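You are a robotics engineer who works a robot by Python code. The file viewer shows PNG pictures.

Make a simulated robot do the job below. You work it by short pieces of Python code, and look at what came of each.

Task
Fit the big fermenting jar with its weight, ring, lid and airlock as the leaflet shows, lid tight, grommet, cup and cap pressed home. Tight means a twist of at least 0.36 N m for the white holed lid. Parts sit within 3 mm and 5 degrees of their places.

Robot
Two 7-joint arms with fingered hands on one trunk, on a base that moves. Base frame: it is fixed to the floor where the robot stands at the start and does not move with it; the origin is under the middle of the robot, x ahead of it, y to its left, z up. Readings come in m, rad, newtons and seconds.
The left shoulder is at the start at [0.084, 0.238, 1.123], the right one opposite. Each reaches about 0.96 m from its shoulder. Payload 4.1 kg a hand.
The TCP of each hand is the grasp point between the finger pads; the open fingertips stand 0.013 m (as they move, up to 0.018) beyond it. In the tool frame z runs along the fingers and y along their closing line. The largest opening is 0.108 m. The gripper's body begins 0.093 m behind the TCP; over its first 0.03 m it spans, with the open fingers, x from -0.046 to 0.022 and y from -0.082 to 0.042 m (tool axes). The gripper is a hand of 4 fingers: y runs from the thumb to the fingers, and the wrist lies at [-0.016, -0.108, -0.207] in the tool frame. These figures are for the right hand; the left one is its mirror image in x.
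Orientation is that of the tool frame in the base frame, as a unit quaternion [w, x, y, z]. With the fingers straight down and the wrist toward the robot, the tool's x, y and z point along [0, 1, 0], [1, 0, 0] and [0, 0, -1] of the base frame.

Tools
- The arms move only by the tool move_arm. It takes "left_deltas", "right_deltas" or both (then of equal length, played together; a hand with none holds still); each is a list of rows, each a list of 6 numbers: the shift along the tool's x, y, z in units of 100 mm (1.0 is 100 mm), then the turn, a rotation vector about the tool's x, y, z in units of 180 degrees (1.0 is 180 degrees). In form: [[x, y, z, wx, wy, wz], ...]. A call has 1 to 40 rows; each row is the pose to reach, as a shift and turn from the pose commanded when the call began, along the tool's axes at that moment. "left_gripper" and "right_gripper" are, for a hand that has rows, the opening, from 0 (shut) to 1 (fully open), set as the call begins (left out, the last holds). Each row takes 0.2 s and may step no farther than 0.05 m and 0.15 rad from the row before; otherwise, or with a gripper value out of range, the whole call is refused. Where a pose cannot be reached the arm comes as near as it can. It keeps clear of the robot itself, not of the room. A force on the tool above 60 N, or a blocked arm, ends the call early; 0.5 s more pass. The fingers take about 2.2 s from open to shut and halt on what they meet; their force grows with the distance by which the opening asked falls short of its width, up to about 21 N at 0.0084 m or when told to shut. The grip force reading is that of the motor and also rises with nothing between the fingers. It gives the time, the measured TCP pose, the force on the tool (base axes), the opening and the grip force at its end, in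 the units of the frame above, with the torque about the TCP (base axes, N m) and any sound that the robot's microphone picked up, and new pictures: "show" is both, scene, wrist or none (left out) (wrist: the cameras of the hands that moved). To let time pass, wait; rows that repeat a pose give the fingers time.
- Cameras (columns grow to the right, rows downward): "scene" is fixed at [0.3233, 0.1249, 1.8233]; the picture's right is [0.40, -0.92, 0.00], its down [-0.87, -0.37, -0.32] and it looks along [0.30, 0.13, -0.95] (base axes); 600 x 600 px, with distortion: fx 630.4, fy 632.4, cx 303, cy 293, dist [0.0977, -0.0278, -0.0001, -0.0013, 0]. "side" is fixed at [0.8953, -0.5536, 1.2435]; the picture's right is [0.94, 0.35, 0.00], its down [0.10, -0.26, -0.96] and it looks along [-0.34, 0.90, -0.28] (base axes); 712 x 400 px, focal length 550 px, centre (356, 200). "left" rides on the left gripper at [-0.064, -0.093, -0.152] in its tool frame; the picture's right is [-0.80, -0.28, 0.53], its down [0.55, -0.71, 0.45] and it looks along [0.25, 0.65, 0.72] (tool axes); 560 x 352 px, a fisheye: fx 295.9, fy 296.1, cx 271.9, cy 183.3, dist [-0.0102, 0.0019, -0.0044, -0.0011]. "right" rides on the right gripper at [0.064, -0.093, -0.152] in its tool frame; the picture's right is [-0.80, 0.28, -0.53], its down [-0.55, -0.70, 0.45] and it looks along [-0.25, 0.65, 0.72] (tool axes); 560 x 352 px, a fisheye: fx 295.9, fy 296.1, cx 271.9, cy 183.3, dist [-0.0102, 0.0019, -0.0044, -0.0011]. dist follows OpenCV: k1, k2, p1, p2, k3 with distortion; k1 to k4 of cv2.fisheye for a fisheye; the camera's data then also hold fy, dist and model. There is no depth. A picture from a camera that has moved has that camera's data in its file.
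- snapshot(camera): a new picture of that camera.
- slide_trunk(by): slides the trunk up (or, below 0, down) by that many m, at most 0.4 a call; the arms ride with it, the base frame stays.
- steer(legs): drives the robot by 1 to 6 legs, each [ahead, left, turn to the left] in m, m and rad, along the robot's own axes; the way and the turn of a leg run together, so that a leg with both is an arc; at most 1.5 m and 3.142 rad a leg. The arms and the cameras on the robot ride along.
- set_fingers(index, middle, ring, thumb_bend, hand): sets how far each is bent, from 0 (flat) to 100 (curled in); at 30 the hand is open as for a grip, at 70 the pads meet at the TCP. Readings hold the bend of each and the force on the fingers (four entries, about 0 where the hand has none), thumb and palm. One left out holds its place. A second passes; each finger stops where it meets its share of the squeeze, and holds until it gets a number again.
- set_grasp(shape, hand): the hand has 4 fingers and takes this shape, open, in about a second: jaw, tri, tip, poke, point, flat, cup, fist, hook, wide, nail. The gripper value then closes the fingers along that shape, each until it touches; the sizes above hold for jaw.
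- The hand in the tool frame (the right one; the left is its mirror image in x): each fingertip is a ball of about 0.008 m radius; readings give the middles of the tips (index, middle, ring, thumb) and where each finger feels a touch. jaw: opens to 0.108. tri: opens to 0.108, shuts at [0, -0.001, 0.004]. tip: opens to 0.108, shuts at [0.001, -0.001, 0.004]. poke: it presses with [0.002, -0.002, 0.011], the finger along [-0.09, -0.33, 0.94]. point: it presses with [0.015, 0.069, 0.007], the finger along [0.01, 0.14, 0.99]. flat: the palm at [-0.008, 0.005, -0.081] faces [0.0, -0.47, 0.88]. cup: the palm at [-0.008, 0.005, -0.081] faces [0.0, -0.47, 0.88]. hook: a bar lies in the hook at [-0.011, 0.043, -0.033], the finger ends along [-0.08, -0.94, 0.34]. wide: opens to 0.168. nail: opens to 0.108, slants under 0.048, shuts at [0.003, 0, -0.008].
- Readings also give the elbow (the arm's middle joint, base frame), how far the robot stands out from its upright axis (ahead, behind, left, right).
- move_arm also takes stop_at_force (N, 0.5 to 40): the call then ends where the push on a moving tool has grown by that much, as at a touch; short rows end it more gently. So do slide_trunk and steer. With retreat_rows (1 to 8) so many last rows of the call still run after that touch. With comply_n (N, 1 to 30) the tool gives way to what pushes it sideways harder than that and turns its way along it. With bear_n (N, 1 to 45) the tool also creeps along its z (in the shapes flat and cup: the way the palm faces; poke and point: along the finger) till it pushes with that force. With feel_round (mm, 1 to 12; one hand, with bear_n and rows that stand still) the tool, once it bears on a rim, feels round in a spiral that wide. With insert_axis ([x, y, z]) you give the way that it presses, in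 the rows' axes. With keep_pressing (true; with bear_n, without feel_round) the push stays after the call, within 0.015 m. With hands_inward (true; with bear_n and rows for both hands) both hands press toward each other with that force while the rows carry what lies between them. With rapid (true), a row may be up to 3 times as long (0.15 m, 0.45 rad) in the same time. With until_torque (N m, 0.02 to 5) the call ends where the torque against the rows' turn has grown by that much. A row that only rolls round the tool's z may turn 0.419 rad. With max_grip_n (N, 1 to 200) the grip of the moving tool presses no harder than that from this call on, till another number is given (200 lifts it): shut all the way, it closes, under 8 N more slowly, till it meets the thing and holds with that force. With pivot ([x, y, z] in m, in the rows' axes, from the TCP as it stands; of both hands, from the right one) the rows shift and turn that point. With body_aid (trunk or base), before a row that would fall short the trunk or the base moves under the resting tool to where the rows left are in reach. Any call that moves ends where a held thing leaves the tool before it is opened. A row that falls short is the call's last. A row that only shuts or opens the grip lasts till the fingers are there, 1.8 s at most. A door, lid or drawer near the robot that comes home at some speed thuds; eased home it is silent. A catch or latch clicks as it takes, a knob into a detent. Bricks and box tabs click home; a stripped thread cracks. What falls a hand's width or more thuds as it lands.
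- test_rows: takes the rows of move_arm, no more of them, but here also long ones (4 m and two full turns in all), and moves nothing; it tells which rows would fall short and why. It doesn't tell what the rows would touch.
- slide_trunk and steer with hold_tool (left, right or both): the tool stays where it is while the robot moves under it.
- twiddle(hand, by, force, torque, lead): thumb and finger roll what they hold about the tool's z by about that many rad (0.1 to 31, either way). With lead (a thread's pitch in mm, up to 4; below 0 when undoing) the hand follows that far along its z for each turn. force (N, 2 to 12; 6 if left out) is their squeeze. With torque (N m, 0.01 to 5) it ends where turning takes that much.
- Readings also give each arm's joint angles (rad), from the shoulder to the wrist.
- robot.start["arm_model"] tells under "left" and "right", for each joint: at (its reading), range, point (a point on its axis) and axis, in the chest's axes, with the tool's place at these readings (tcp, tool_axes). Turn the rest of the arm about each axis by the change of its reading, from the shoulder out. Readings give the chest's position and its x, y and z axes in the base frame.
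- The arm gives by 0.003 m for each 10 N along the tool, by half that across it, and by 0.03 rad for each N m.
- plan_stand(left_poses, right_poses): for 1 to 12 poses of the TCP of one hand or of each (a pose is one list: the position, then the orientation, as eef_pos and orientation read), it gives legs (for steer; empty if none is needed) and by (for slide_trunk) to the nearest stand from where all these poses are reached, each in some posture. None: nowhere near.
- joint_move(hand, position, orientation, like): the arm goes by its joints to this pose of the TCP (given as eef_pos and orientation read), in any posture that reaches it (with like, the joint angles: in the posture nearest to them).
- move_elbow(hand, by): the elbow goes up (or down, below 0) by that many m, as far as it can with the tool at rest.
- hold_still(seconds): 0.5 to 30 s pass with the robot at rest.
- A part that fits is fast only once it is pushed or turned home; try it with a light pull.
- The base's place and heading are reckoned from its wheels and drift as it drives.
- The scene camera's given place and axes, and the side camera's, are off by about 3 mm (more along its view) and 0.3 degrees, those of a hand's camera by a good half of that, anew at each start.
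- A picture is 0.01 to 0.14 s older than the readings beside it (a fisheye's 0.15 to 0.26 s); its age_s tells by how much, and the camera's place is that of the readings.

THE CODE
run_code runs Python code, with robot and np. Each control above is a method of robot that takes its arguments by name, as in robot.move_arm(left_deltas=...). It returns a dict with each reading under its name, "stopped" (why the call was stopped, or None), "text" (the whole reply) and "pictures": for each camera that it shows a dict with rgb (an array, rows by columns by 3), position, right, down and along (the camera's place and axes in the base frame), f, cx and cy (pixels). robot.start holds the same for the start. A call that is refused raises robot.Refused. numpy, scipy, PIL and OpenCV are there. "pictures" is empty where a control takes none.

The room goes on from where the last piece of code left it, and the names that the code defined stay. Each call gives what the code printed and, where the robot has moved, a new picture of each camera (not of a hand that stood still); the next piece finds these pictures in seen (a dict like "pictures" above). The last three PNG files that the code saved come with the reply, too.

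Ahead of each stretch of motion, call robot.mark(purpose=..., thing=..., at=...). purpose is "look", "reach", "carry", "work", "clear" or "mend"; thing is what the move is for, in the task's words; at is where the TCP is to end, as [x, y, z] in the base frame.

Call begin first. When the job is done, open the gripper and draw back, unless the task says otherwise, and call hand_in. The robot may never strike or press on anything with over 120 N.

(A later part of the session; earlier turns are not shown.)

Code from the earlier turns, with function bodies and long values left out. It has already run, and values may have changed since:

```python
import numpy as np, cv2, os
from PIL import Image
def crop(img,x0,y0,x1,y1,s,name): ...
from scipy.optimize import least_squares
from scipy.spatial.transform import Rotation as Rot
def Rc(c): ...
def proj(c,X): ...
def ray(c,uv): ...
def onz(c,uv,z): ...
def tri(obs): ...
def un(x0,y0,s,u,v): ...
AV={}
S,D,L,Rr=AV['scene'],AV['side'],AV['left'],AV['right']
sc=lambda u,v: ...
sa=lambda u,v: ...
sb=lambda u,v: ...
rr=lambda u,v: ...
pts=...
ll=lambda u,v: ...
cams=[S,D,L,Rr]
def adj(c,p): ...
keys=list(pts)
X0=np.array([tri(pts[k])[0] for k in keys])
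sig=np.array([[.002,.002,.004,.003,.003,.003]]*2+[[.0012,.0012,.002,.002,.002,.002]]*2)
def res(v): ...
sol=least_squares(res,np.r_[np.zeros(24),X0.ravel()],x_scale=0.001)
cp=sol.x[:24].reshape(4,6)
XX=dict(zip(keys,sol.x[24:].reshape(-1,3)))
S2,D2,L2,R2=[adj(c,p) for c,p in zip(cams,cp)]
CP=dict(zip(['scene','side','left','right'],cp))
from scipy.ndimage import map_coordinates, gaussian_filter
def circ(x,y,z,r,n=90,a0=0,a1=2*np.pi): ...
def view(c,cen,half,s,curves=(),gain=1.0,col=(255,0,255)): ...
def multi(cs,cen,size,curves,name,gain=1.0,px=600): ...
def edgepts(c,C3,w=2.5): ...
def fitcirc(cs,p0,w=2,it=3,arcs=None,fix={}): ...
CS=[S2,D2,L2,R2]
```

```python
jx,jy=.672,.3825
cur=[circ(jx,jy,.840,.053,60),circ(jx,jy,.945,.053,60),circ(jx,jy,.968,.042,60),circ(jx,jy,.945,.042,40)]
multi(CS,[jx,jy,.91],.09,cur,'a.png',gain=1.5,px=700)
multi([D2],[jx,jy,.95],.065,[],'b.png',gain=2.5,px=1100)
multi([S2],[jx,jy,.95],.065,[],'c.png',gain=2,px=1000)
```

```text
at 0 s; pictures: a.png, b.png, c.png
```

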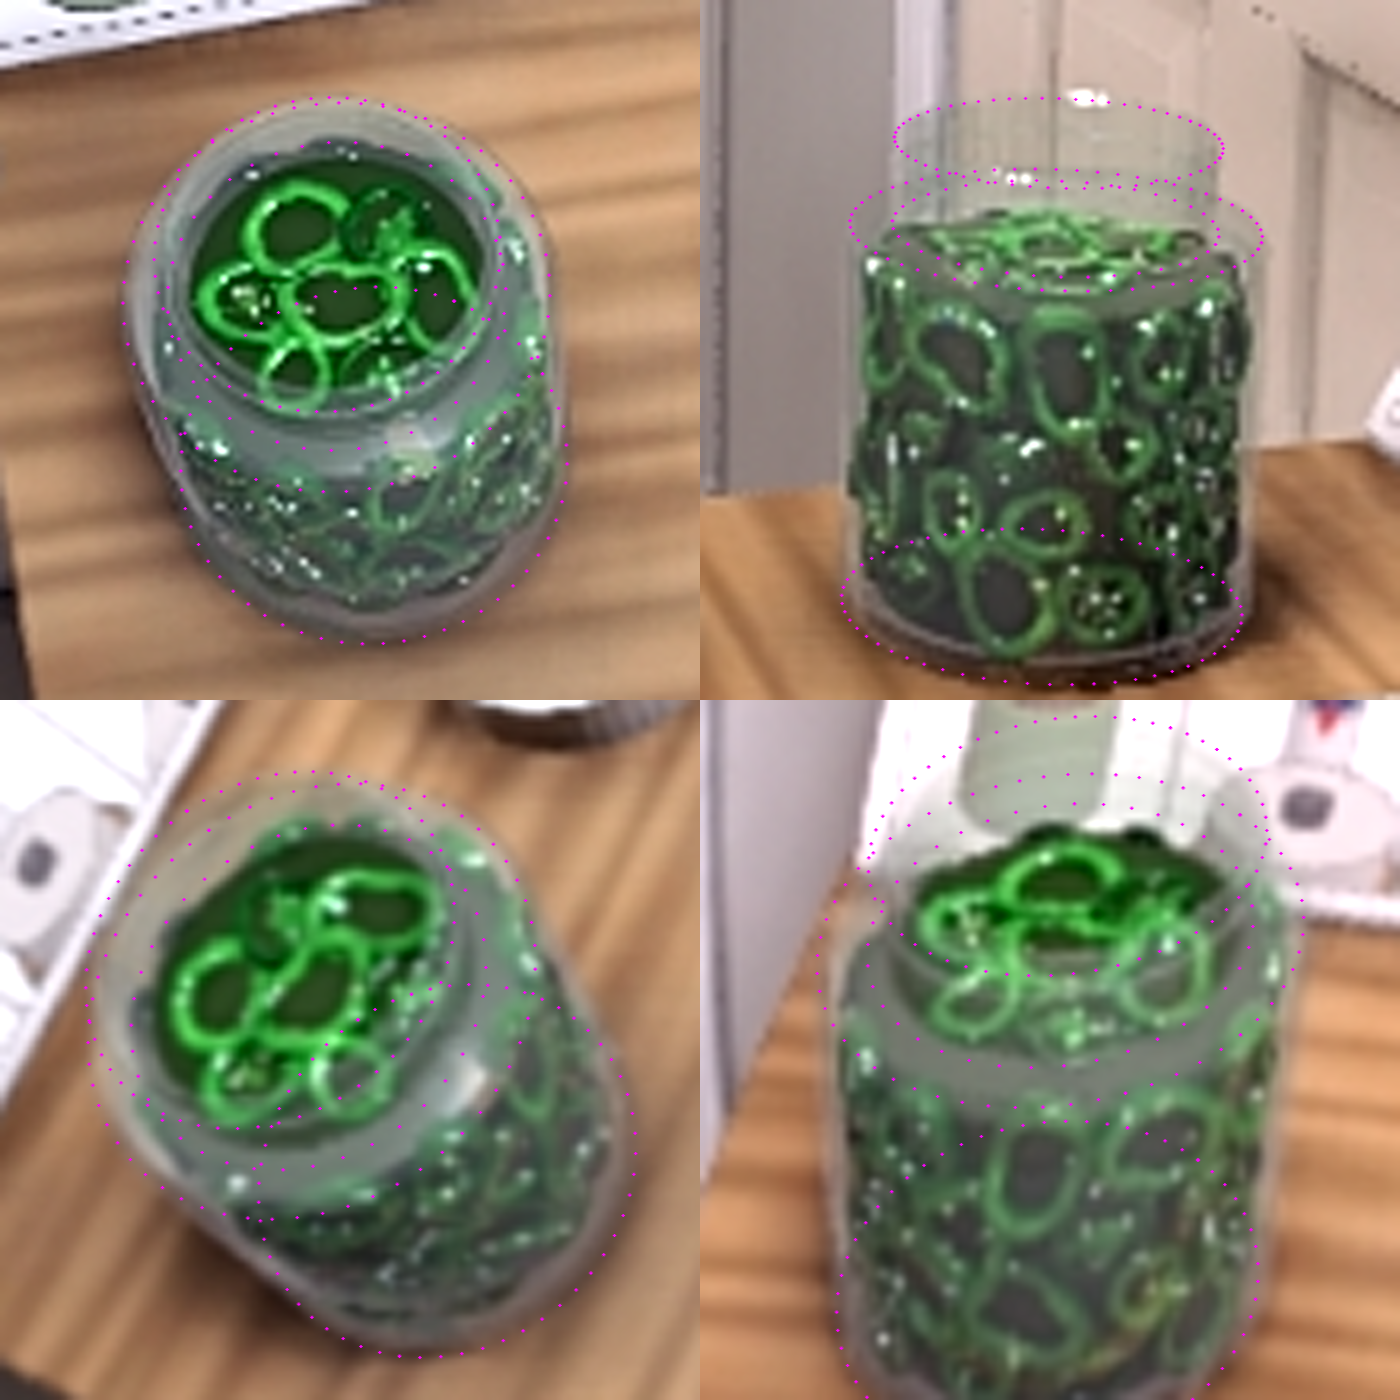

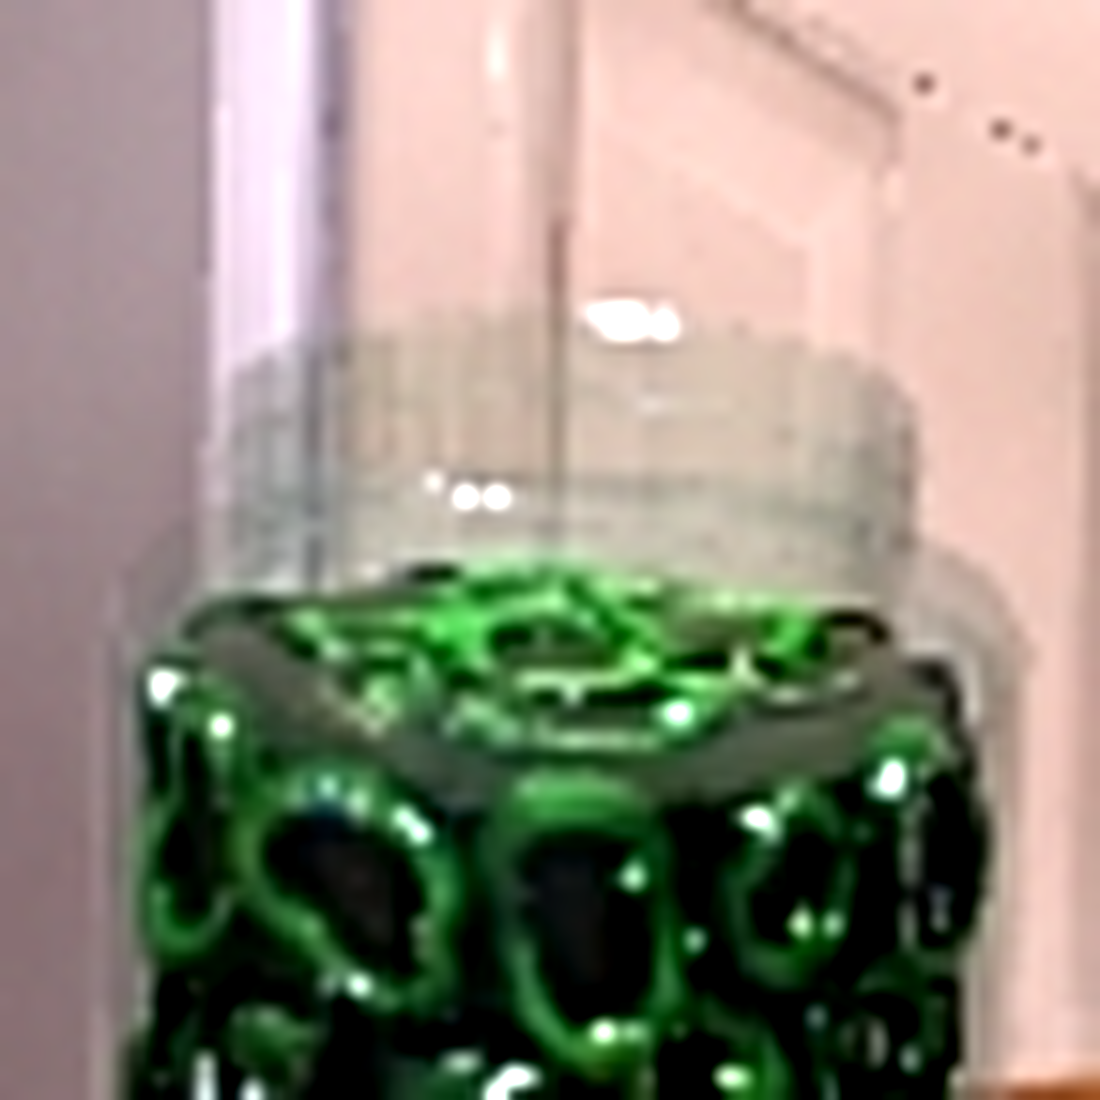

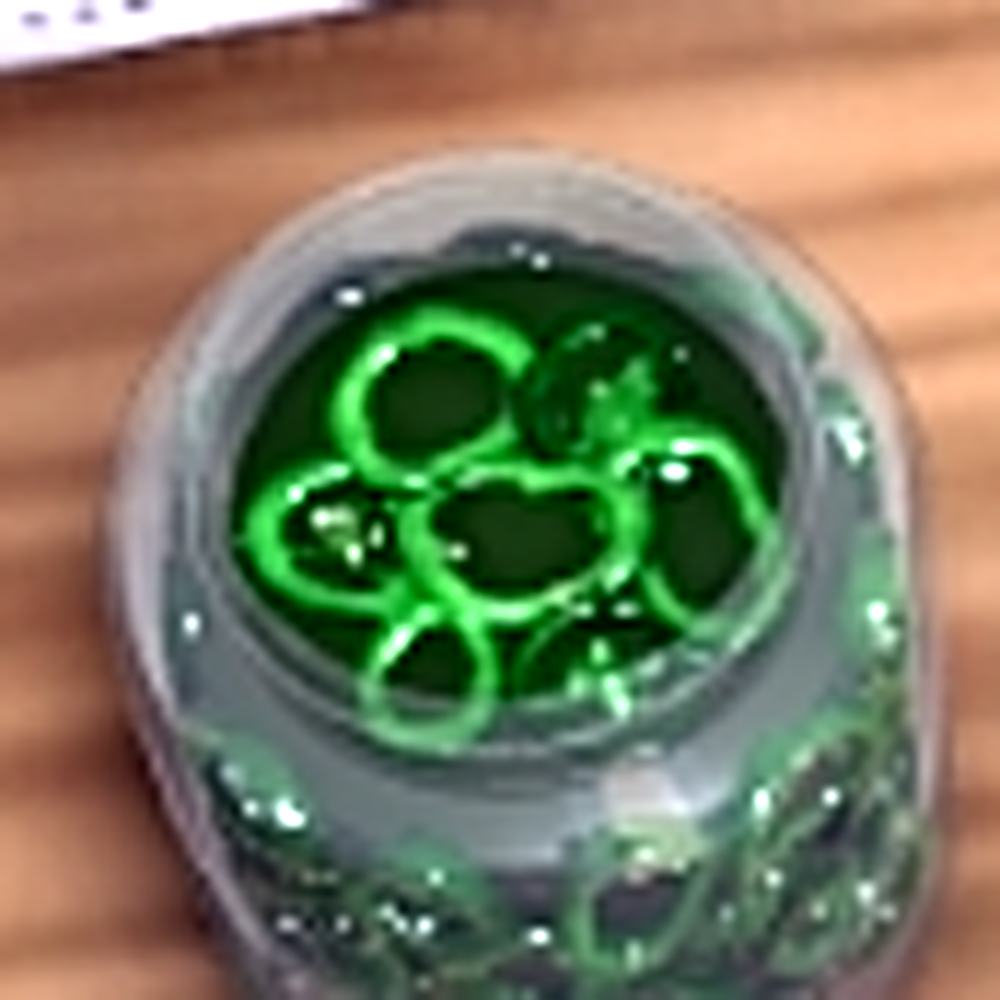

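```python
def tcirc(x,y,z,r,tx,ty,n=72,dz=0):
    C=circ(0,0,dz,r,n); Rm=Rot.from_rotvec([tx,ty,0]).as_matrix(); return C@Rm.T+[x,y,z]
def orange(c):
    im=c['rgb'].astype(float); return (im[...,0]-im[...,1])/(im.sum(2)+30)*3
# render-and-compare silhouette of a thick ring
def ringmask(c,p,box,s=4):
    x,y,z,ro,ri,h,tx,ty=p
    x0,y0,x1,y1=box; m=np.zeros(((y1-y0)*s,(x1-x0)*s),np.uint8)
    Q=[((proj(c,tcirc(x,y,z,r,tx,ty,73,dz))-[x0,y0]+.5)*s-.5) for r,dz in [(ro,0),(ri,0),(ro,-h),(ri,-h)]]
    for i in range(72):
        pp=np.array([q[j] for q in Q for j in (i,i+1)]); hull=cv2.convexHull((pp*16).astype(np.int32))
        cv2.fillConvexPoly(m,hull,255,cv2.LINE_8,4)
    return m
def ringedges(c,cen,r0):
    # radial half-level crossings of the orange colour
    o=orange(c); cu=proj(c,cen)[0]; C=proj(c,circ(*cen,r0,73))[:-1]; out=[];inn=[]
    for q in C:
        d=(q-cu)/np.linalg.norm(q-cu); s=np.arange(-9,9,.05); v=map_coordinates(o,[q[1]+s*d[1],q[0]+s*d[0]],order=1)
        i=v.argmax(); lo=(v.max()+np.percentile(v,20))/2
        a=i
        while a>0 and v[a]>lo:a-=1
        b=i
        while b<len(s)-1 and v[b]>lo:b+=1
        inn.append(q+s[a]*d); out.append(q+s[b]*d)
    return cu,np.array(out),np.array(inn)
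def rad_at(c,C3,cu,ptsx):
    p=proj(c,C3[:-1])-cu; a=np.arctan2(p[:,1],p[:,0]); r=np.hypot(*p.T); q=ptsx-cu
    return np.interp(np.arctan2(q[:,1],q[:,0]),a,r,period=2*np.pi)
def fitring(cs,p0):
    E=[ringedges(c,p0[:3],.0475) for c in cs]
    def f(p):
        x,y,z,ro,ri,h,tx,ty=p; r=[]
        for c,(cu,o,i) in zip(cs,E):
            r.append(np.maximum(*[rad_at(c,tcirc(x,y,z,ro,tx,ty,145,dz),cu,o) for dz in(0,-h)])-np.hypot(*(o-cu).T))
            r.append(np.minimum(*[rad_at(c,tcirc(x,y,z,ri,tx,ty,145,dz),cu,i) for dz in(0,-h)])-np.hypot(*(i-cu).T))
        return np.concatenate(r)
    s=least_squares(f,p0,loss='cauchy',f_scale=.3,x_scale=[.001]*6+[.02]*2); return s.x,np.median(abs(s.fun))
pr,e=fitring(CS,np.array([.6716,.086,.855,.0515,.0435,.003,0,0])); print(pr.round(4),e)
multi(CS,pr[:3],.075,[tcirc(*pr[:4],*pr[6:]),tcirc(*pr[:3],pr[4],*pr[6:])],'a.png',px=700)
multi(CS,[.7535,.1311,.855],.025,[circ(.7535,.1311,.8598,.012,24),circ(.7535,.1311,.8465,.007,24)],'b.png',px=500,gain=1.5)
multi(CS,[.5557,.166,.895],.06,[circ(.5557,.166,.934,.0165,24),circ(.5557,.166,.889,.0165,24),circ(.5557,.166,.8465,.013,24)],'c.png',px=700,gain=1.5)
print('table corner',onz(S2,[(215,421),(600,345),(178,200)],.84))
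print('leaflet',tri([(S2,(178,177)),(D2,un(460,100,4,25,553))]),tri([(S2,un(125,0,4,55,45)),(D2,un(460,100,4,300,100))]),onz(S2,[(413,134)],.84))
print('base front',onz(S2,[(302,535),(205,580),(395,580)],.25),'leg',onz(S2,[(267,442)],0))
```

```text
[ 0.672   0.0859  0.8528  0.0509  0.041   0.     -0.003  -0.0986] 0.3053163969975312
table corner [[ 0.38214155  0.3006222   0.84      ]
 [ 0.72925642 -0.2040041   0.84      ]
 [ 0.69443542  0.52206165  0.84      ]]
leaflet (array([0.73216697, 0.54028895, 0.84283852]), [[-0.0, 0.3], [0.2, -0.1]]) (array([0.84562426, 0.6080457 , 1.07737566]), [[-0.1, 1.6], [0.9, -0.6]]) [[0.97495195 0.19571854 0.84      ]]
base front [[ 0.26695739  0.10865492  0.25      ]
 [ 0.09788731  0.27262237  0.25      ]
 [ 0.26573541 -0.11914703  0.25      ]] leg [[0.43907066 0.29116317 0.        ]]
at 0 s; pictures: a.png, b.png, c.png
```

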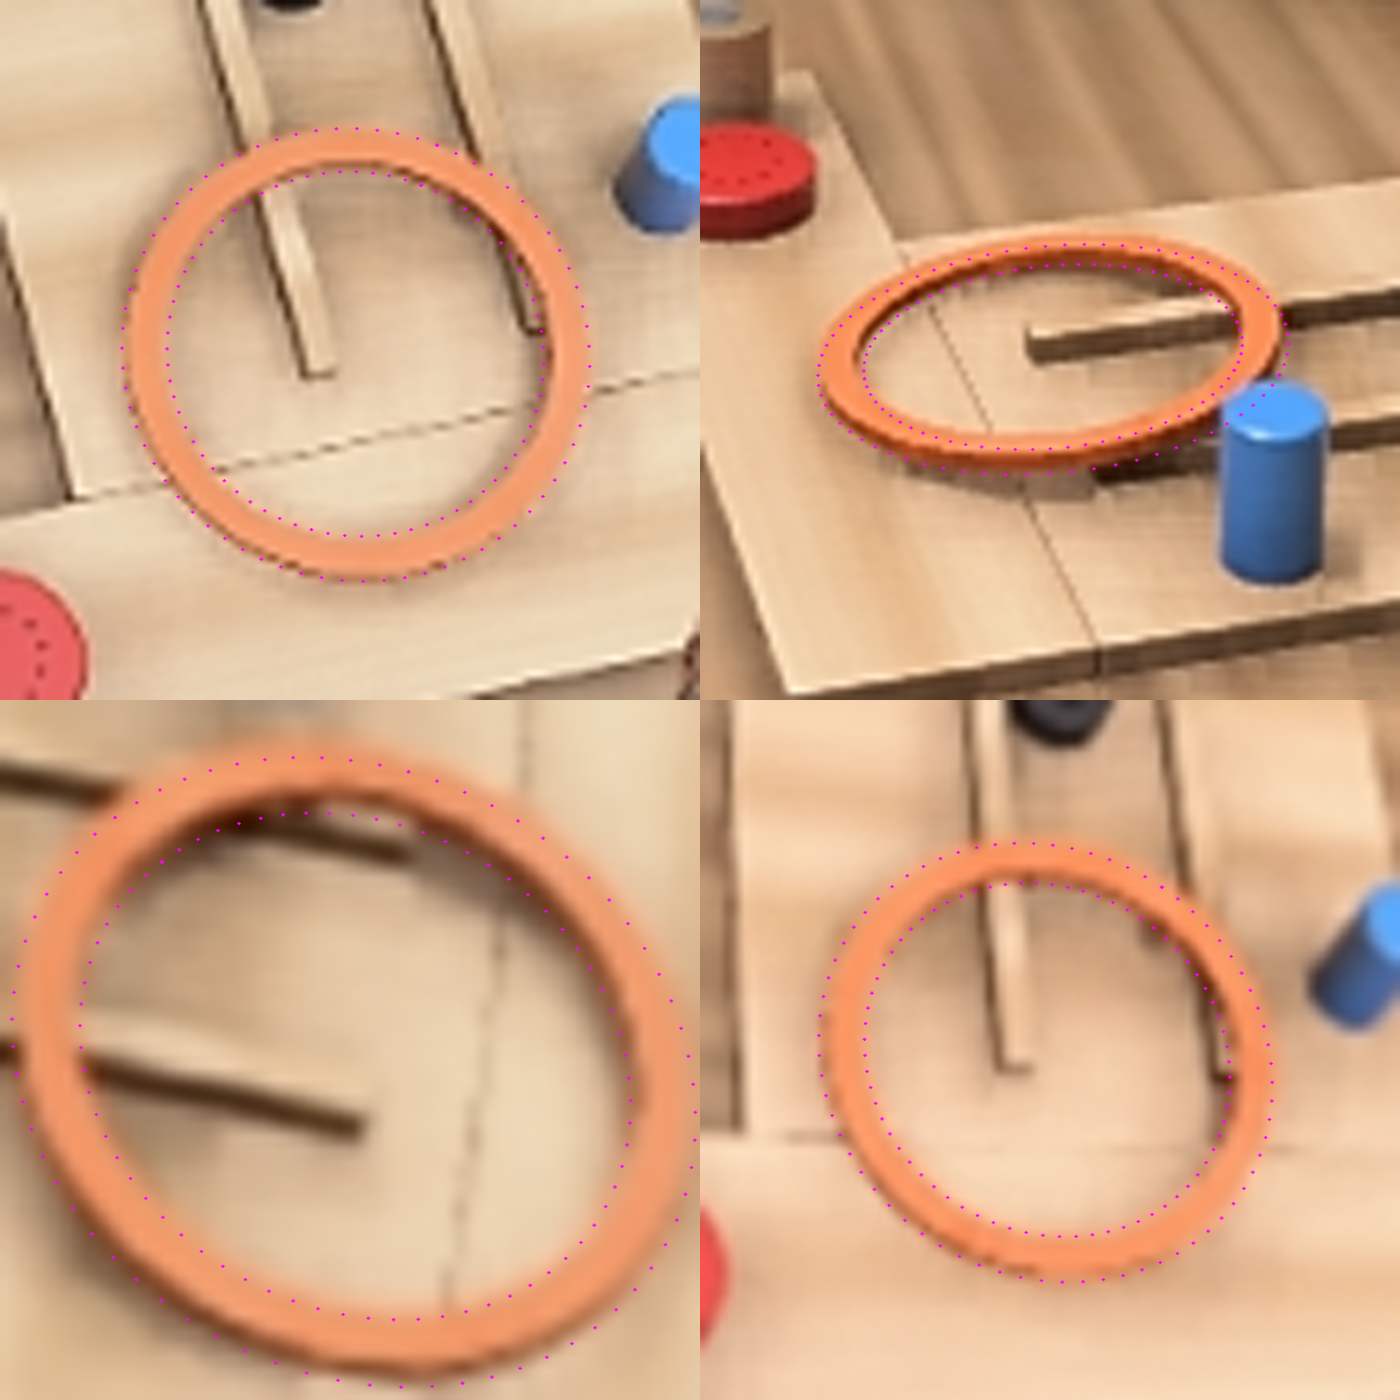

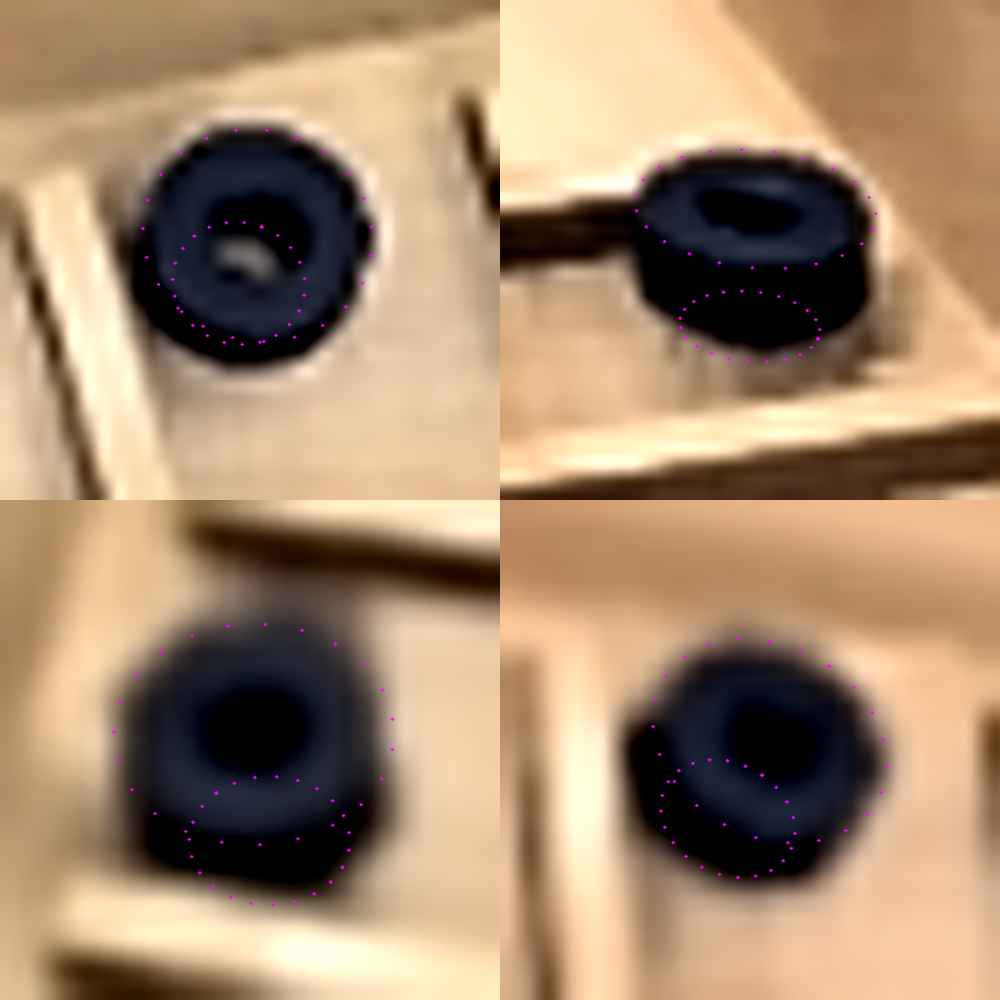

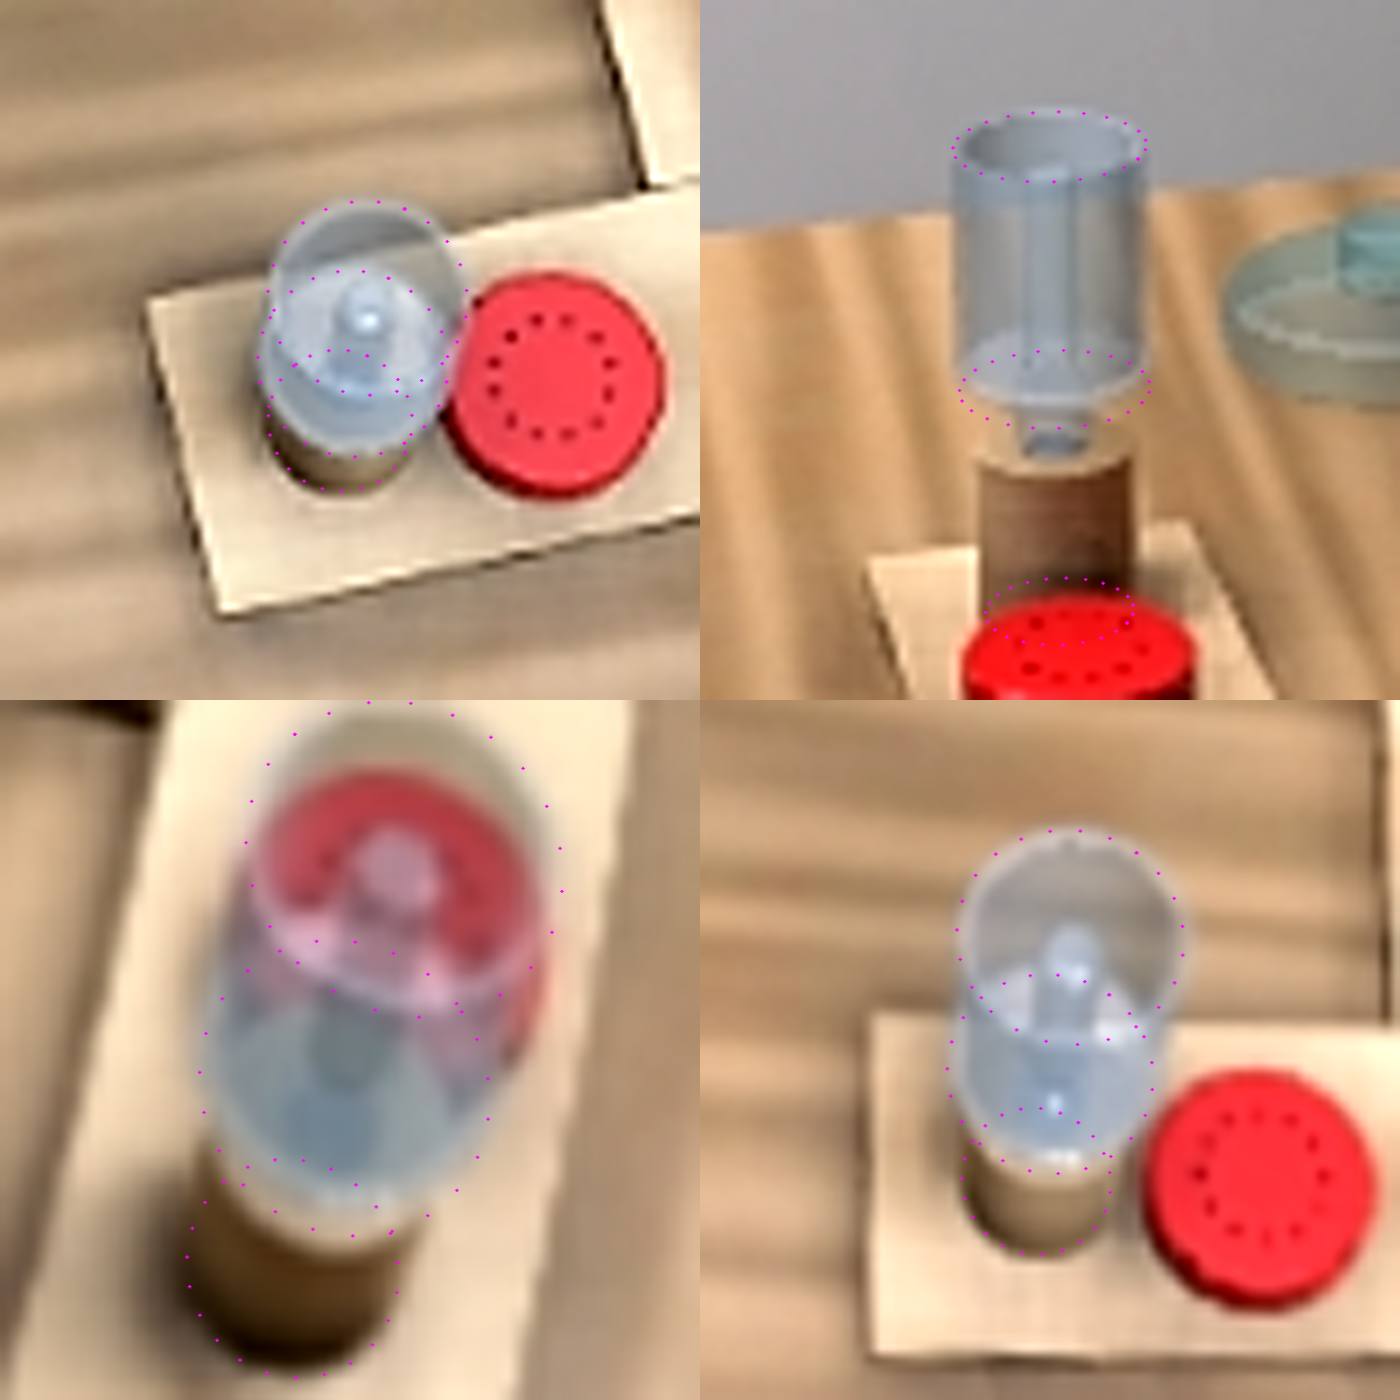

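```python
wx,wy=.5612,.3128
multi(CS,[wx,wy,.852],.045,[circ(wx,wy,.840,.034,40),circ(wx,wy,.852,.034,40),circ(wx,wy,.864,.01,20),circ(wx,wy,.852,.01,20)],'a.png',px=650,gain=2)
jx,jy=.6725,.3825
multi(CS,[jx,jy,.945],.065,[circ(jx,jy,.9675,.0415,50),circ(jx,jy,.9675,.0375,50),circ(jx,jy,.936,.047,40)],'b.png',px=650,gain=1.7)
from scipy.interpolate import CubicSpline, PchipInterpolator
from scipy.spatial.transform import Slerp
ST=dict(robot.start)
def upd(r):
    for k,v in r.items():
        if k not in('pictures',): ST[k]=v
    return r
def q2R(q): return Rot.from_quat([q[1],q[2],q[3],q[0]]).as_matrix()
def R2q(R): q=Rot.from_matrix(R).as_quat(); return [q[3],q[0],q[1],q[2]]
def pose(h): return np.array(ST[h+'_eef_pos'],float),q2R(ST[h+'_orientation'])
def Rdown(psi):
    a=np.radians(psi); y=np.array([np.cos(a),np.sin(a),0]); z=np.array([0,0,-1.]); return np.c_[np.cross(y,z),y,z]
def yaw(R): return np.degrees(np.arctan2(R[1,1],R[0,1]))
def path(h,wps,step=.035,rstep=.11,n=None,start=None):
    p0,R0=pose(h) if start is None else start
    Ps=[p0]+[np.array(w[0],float) for w in wps]; Rs=[R0]
    for w in wps: Rs.append(Rs[-1] if w[1] is None else w[1])
    d=[max(np.linalg.norm(Ps[i+1]-Ps[i])/step,Rot.from_matrix(Rs[i].T@Rs[i+1]).magnitude()/rstep,1e-3) for i in range(len(wps))]
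    s=np.r_[0,np.cumsum(d)]
    f=PchipInterpolator(s,np.array(Ps)) if len(s)>2 else (lambda t: Ps[0]+np.outer(np.array(t)/s[-1],Ps[1]-Ps[0]))
    g=Slerp(s,Rot.from_matrix(Rs))
    if n is None: n=int(np.ceil(s[-1]))+2
    v=np.minimum(1,np.minimum(np.arange(1,n+1),np.arange(n,0,-1))/2.6); t=np.clip(np.cumsum(v)/v.sum()*s[-1],0,s[-1])
    return list(zip(f(t),g(t).as_matrix()))
def rows(h,pl,start=None):
    p0,R0=pose(h) if start is None else start
    return [np.r_[R0.T@(p-p0)*10,Rot.from_matrix(R0.T@R).as_rotvec()/np.pi].tolist() for p,R in pl]
def brief(r,hs):
    print('t',r.get('t'),'stopped:',r.get('stopped'))
    for h in hs:
        p,R=pose(h)
        print(h,'p',p.round(4),'yaw %.1f'%yaw(R),'z',R[:,2].round(3),'F',ST[h+'_contact_force'],'T',ST[h+'_torque'],'w',ST[h+'_grip_width'],'gf',ST[h+'_grasp_force'])
        print('  tips',ST[h+'_fingertips'],'ff',ST[h+'_finger forces'],'bend',ST[h+'_bend']); print('  q',ST[h+'_joint angles'],'elbow',ST[h+'_elbow'])
    known=('t:','left_','right_','trunk travel','robot x','stands out','chest ')
    for l in r['text'].split('\n'):
        if not l.startswith(known) or 'touch' in l or 'mean' in l: print('  >',l)
def go(h,wps,grip=None,step=.035,rstep=.11,n=None,hold=0,**kw):
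    rw=rows(h,path(h,wps,step,rstep,n)); rw+= [rw[-1]]*hold
    a={h+'_deltas':rw}
    if grip is not None: a[h+'_gripper']=grip
    r=upd(robot.move_arm(**a,**kw)); brief(r,[h]); return r
def test(h,wps,**k):
    r=robot.test_rows(**{h+'_deltas':rows(h,path(h,wps,**k))}); print(r['text'])
test('left',[([wx,wy,.92],Rdown(0)),([wx,wy,.865],None),([wx,wy,1.02],None),([jx,jy,1.02],None),([jx,jy,.96],None)],step=.045)
print(ST['left_eef_pos'],ST['left_orientation'])
```

```text
every row is in reach
left fingertips at the last pose, as now bent (base frame): [[0.732, 0.373, 0.958], [0.733, 0.392, 0.958], [0.733, 0.41, 0.962], [0.61, 0.389, 0.96]]
[0.5315, 0.4157, 1.1349] [0.0, 0.707, 0.707, -0.001]
at 0 s; pictures: scene, side, a.png, b.png
```

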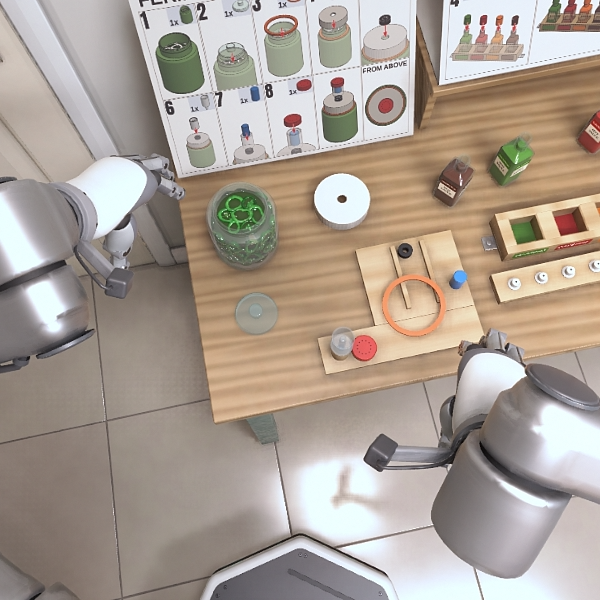

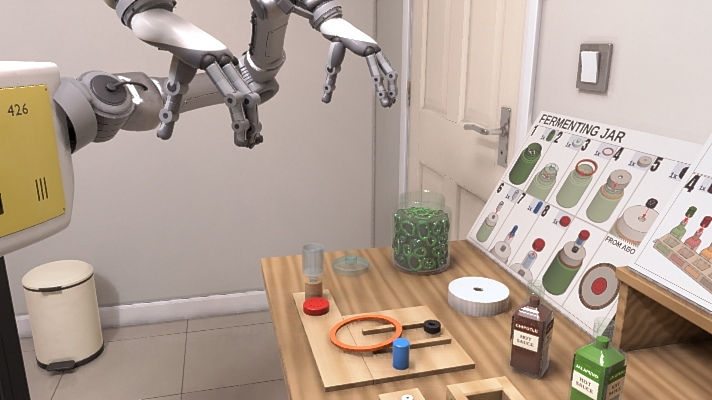

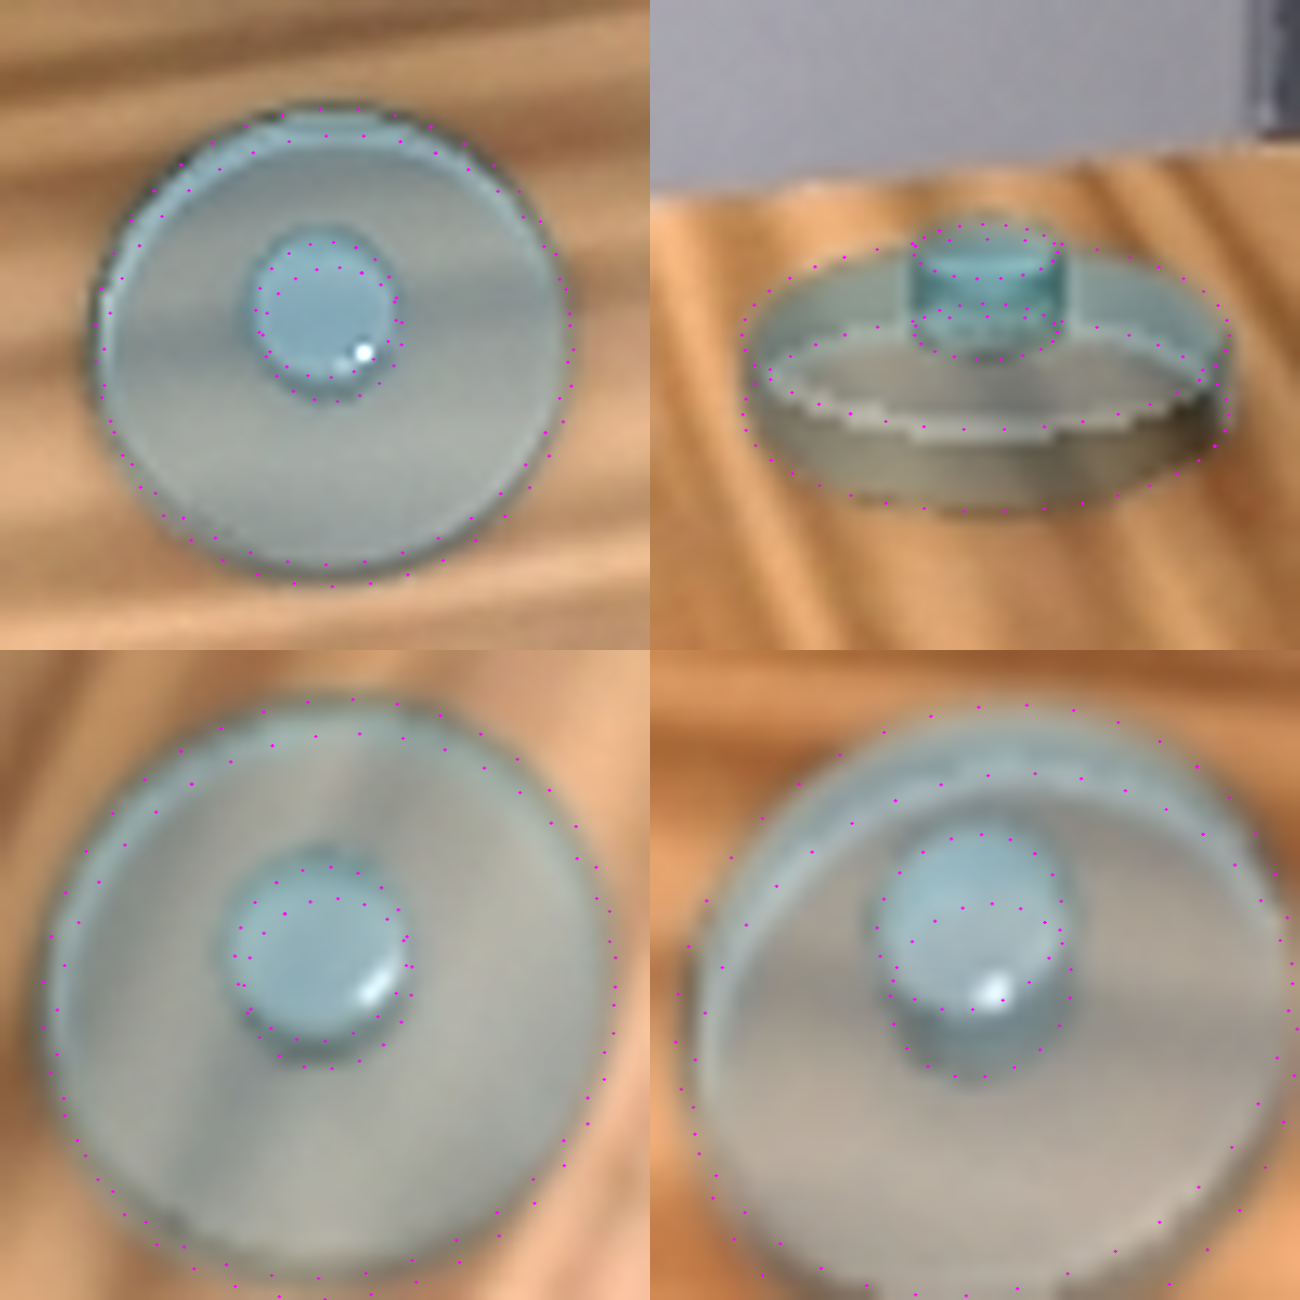

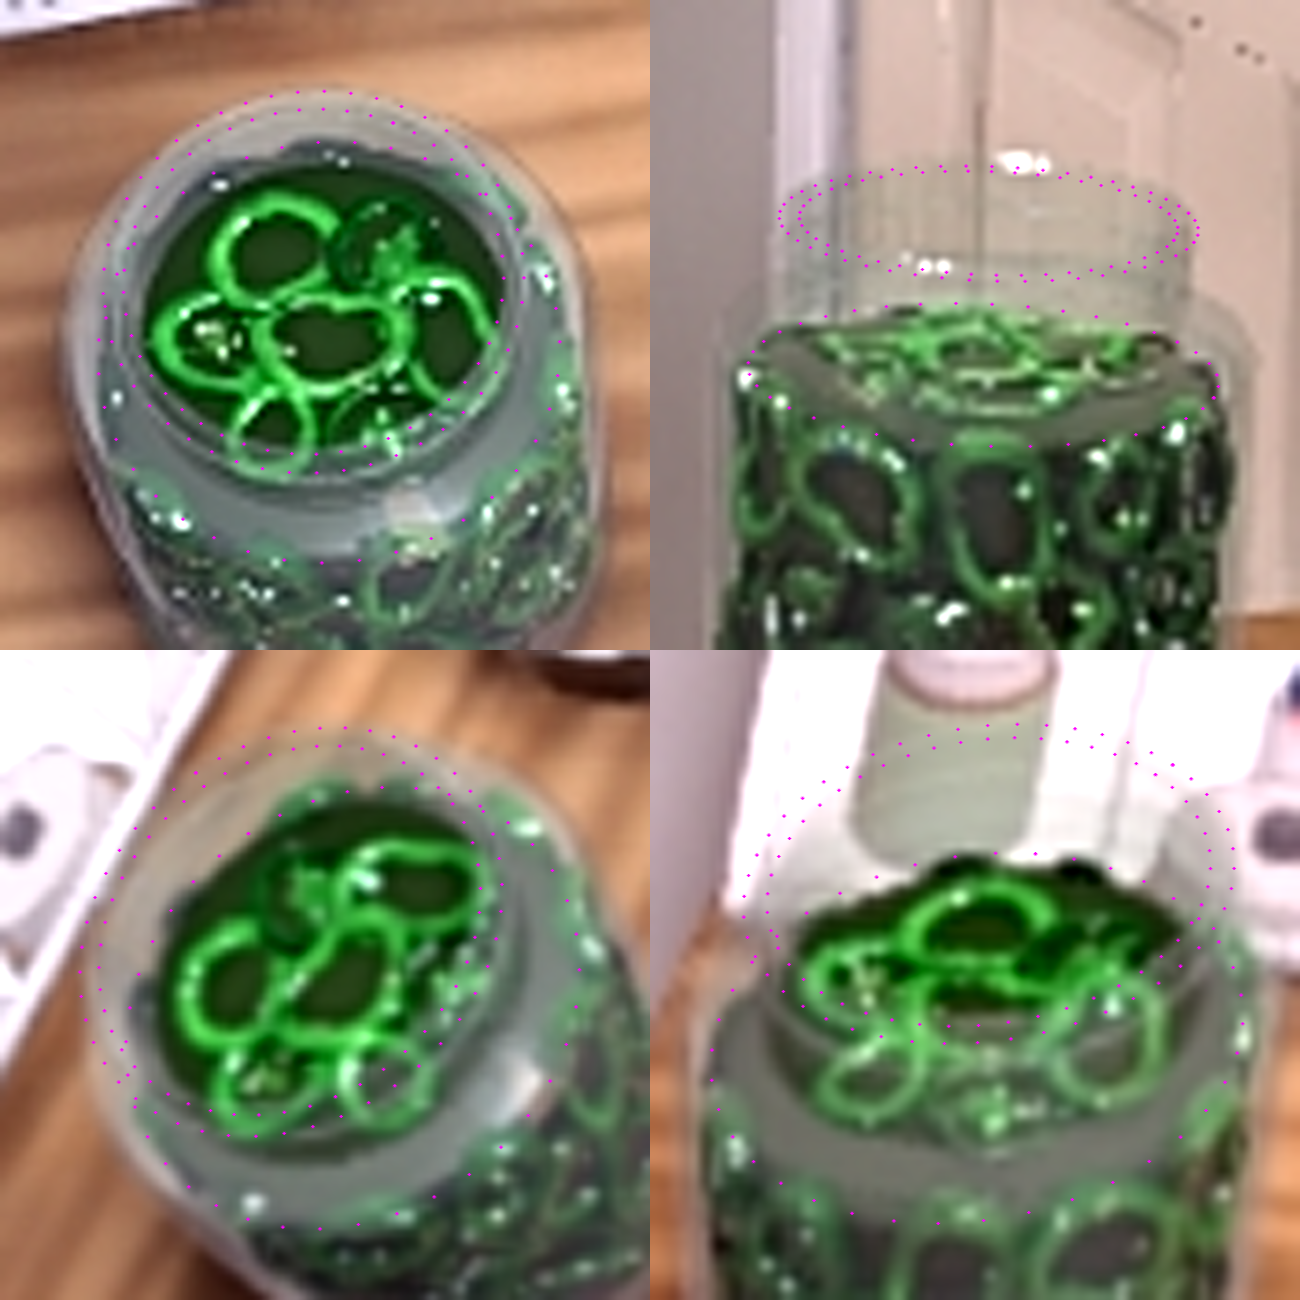

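```python
wx,wy=.5614,.3132
robot.mark(purpose='reach',thing='glass weight',at=[wx,wy,.866])
r=upd(robot.set_grasp(shape='tri',hand='left')); brief(r,['left'])
r=go('left',[([wx-.002,wy+.012,.97],Rdown(0)),([wx,wy,.895],None)],grip=.42)
print(r['text'])
```

```text
t 0.9 stopped: None
left p [0.531  0.416  1.1347] yaw -0.0 z [-0.001 -0.001 -1.   ] F [-0.5, -0.3, 0.3] T [0.02, 0.0, 0.0] w 0.1053 gf 0.1
  tips [[-0.0095, 0.0611, 0.0039], [0.0103, 0.0614, 0.0044], [0.0268, -0.0079, -0.0573], [0.0067, -0.0602, 0.0023]] ff [0.1, 0.1, 0.0, 0.0, 0.0, 0.0] bend [30.0, 30.0, 93.0, 31.0]
  q [0.698, 1.518, -0.028, 2.196, 1.478, -1.637, 0.819] elbow [0.1948, 0.6051, 1.1509]
t 4.0 stopped: None
left p [0.5593 0.3104 0.8972] yaw -0.0 z [-0.003 -0.003 -1.   ] F [0.5, -0.9, -0.5] T [0.02, 0.0, -0.01] w 0.0449 gf 0.0
  tips [[-0.0094, 0.0303, 0.003], [0.0092, 0.03, 0.0044], [0.0271, -0.0078, -0.0601], [0.0028, -0.0305, 0.0032]] ff [0.0, 0.1, 0.1, 0.0, 0.1, 0.1] bend [53.0, 53.0, 95.0, 54.0]
  q [0.518, 1.171, -0.506, 2.37, 0.785, -1.494, 1.068] elbow [0.2306, 0.5686, 1.0033]
  > left joints allow a turn about the tool's z of: [4.189, -1.571]
t: 4.0
left_eef_pos: [0.5593, 0.3104, 0.8972]
left_orientation: [0.0, 0.707, 0.707, -0.002]
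left_contact_force: [0.5, -0.9, -0.5]
left_torque: [0.02, 0.0, -0.01]
left_grip_width: 0.0449
left_grasp_force: 0.0
left_shape: tri
left_bend: [53.0, 53.0, 95.0, 54.0]
left_finger forces: [0.0, 0.1, 0.1, 0.0, 0.1, 0.1]
left_fingertips: [[-0.0094, 0.0303, 0.003], [0.0092, 0.03, 0.0044], [0.0271, -0.0078, -0.0601], [0.0028, -0.0305, 0.0032]]
left_joint angles: [0.518, 1.171, -0.506, 2.37, 0.785, -1.494, 1.068]
left_elbow: [0.2306, 0.5686, 1.0033]
right_eef_pos: [0.4869, 0.0168, 1.1314]
right_orientation: [-0.001, 0.707, 0.707, 0.0]
right_contact_force: [-0.3, 1.3, -0.6]
right_torque: [0.04, -0.02, -0.02]
right_grip_width: 0.1077
right_grasp_force: 0.1
right_shape: jaw
right_bend: [30.0, 30.0, 30.0, 30.0]
right_finger forces: [0.0, 0.1, 0.0, 0.0, 0.0, 0.0]
right_fingertips: [[0.0086, 0.0605, 0.0044], [-0.0105, 0.0619, 0.0032], [-0.0285, 0.062, 0.0001], [-0.0077, -0.0611, 0.0024]]
right_joint angles: [1.965, 0.777, -1.175, 1.901, -1.672, 1.665, -1.593]
right_elbow: [0.4115, -0.3297, 1.3324]
left joints allow a turn about the tool's z of: [4.189, -1.571]
trunk travel left (down, up): [-0.625, 0.315]
robot x, y, heading: [0.0014, -0.0012, -0.004]
stands out: [0.629, 0.289, 0.65, 0.389]
chest position: [0.0047, 0.0021, 1.1187]
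chest axes: [[1.0, 0.0, -0.0036], [0.0, 1.0, -0.0013], [0.0036, 0.0013, 1.0]]
at 4 s; pictures: scene, left, side
```

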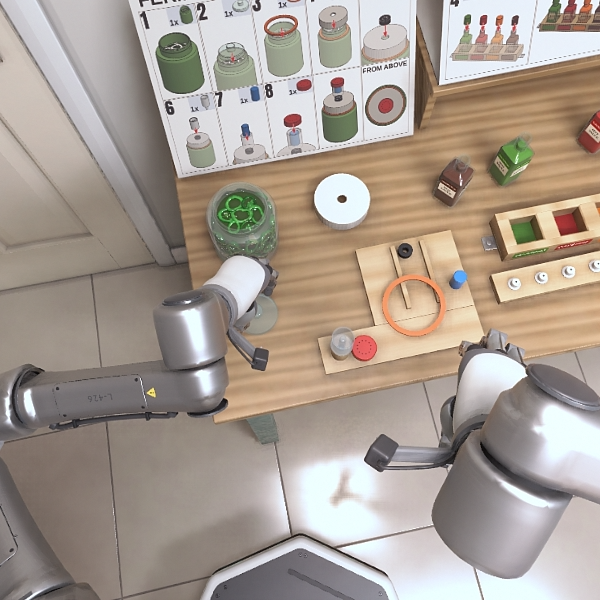

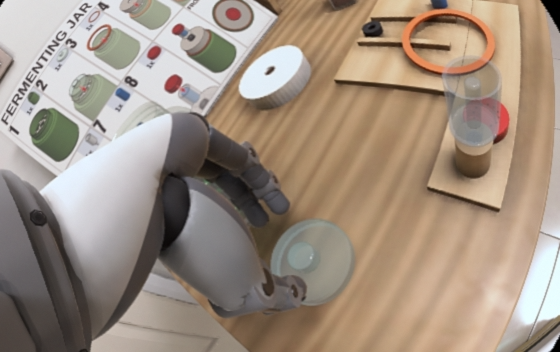

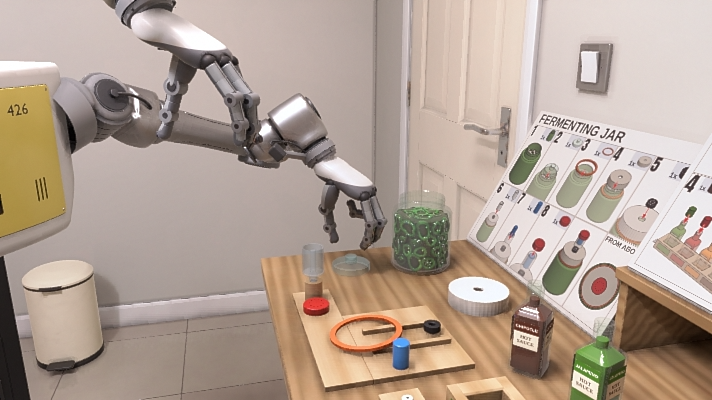

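```python
def snap(cam,n=3,raw=False):
    ims=[]
    for i in range(n):
        r=robot.snapshot(camera=cam); ims.append(r['pictures'][cam]['rgb'].astype(float))
    c=dict(r['pictures'][cam]); c['rgb']=np.clip(np.mean(ims,0),0,255).astype(np.uint8); c['name']=cam
    if raw: return c
    c2=adj(c,CP[cam]); c2['raw']=c; return c2
def tipsW(h):
    p,R=pose(h); return np.array(ST[h+'_fingertips'])@R.T+p
def ball(c,X,r=.008):
    d=X-c['position']; d/=np.linalg.norm(d); a=np.cross(d,[0,0,1.]); a/=np.linalg.norm(a); b=np.cross(d,a); t=np.linspace(0,2*np.pi,20)
    return X+r*(np.outer(np.cos(t),a)+np.outer(np.sin(t),b))
def show(cs,cen,size,curves,name,hands=(),gain=1.0,px=650):
    ims=[]
    for c in cs:
        cu=list(curves)+[ball(c,t) for h in hands for t in tipsW(h)]
        a=proj(c,[cen,np.array(cen)+Rc(c)[0]*size]); half=min(200,int(np.linalg.norm(a[1]-a[0]))+1)
        ims.append(cv2.resize(view(c,cen,half,px/(2*half),cu,gain),(px,px)))
    im=np.vstack([np.hstack(ims[:2]),np.hstack(ims[2:])]) if len(ims)==4 else np.hstack(ims)
    Image.fromarray(im).save(name)
L3=snap('left'); D3=snap('side')
wc=[circ(wx,wy,.840,.0345,40),circ(wx,wy,.852,.0345,40),circ(wx,wy,.864,.011,20)]
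show([L3,D3],[wx,wy,.88],.06,wc,'a.png',['left'],px=750,gain=1.3)
p,R=pose('left'); print(R.T@(L3['raw']['position']-p), L3['raw']['position'],seen['left']['position'])
show([L3],[.66,.2,.86],.25,[circ(.798,.2613,.8627,.0472,40),circ(.7535,.1311,.8598,.012,12),np.array([XX[k] for k in keys]),circ(.5557,.166,.934,.0165,24)],'b.png',px=1200)
```

```text
[-0.06352993 -0.09192993 -0.15176144] [0.4678 0.2473 1.0494] [0.4678 0.2473 1.0494]
at 4 s; pictures: a.png, b.png
```

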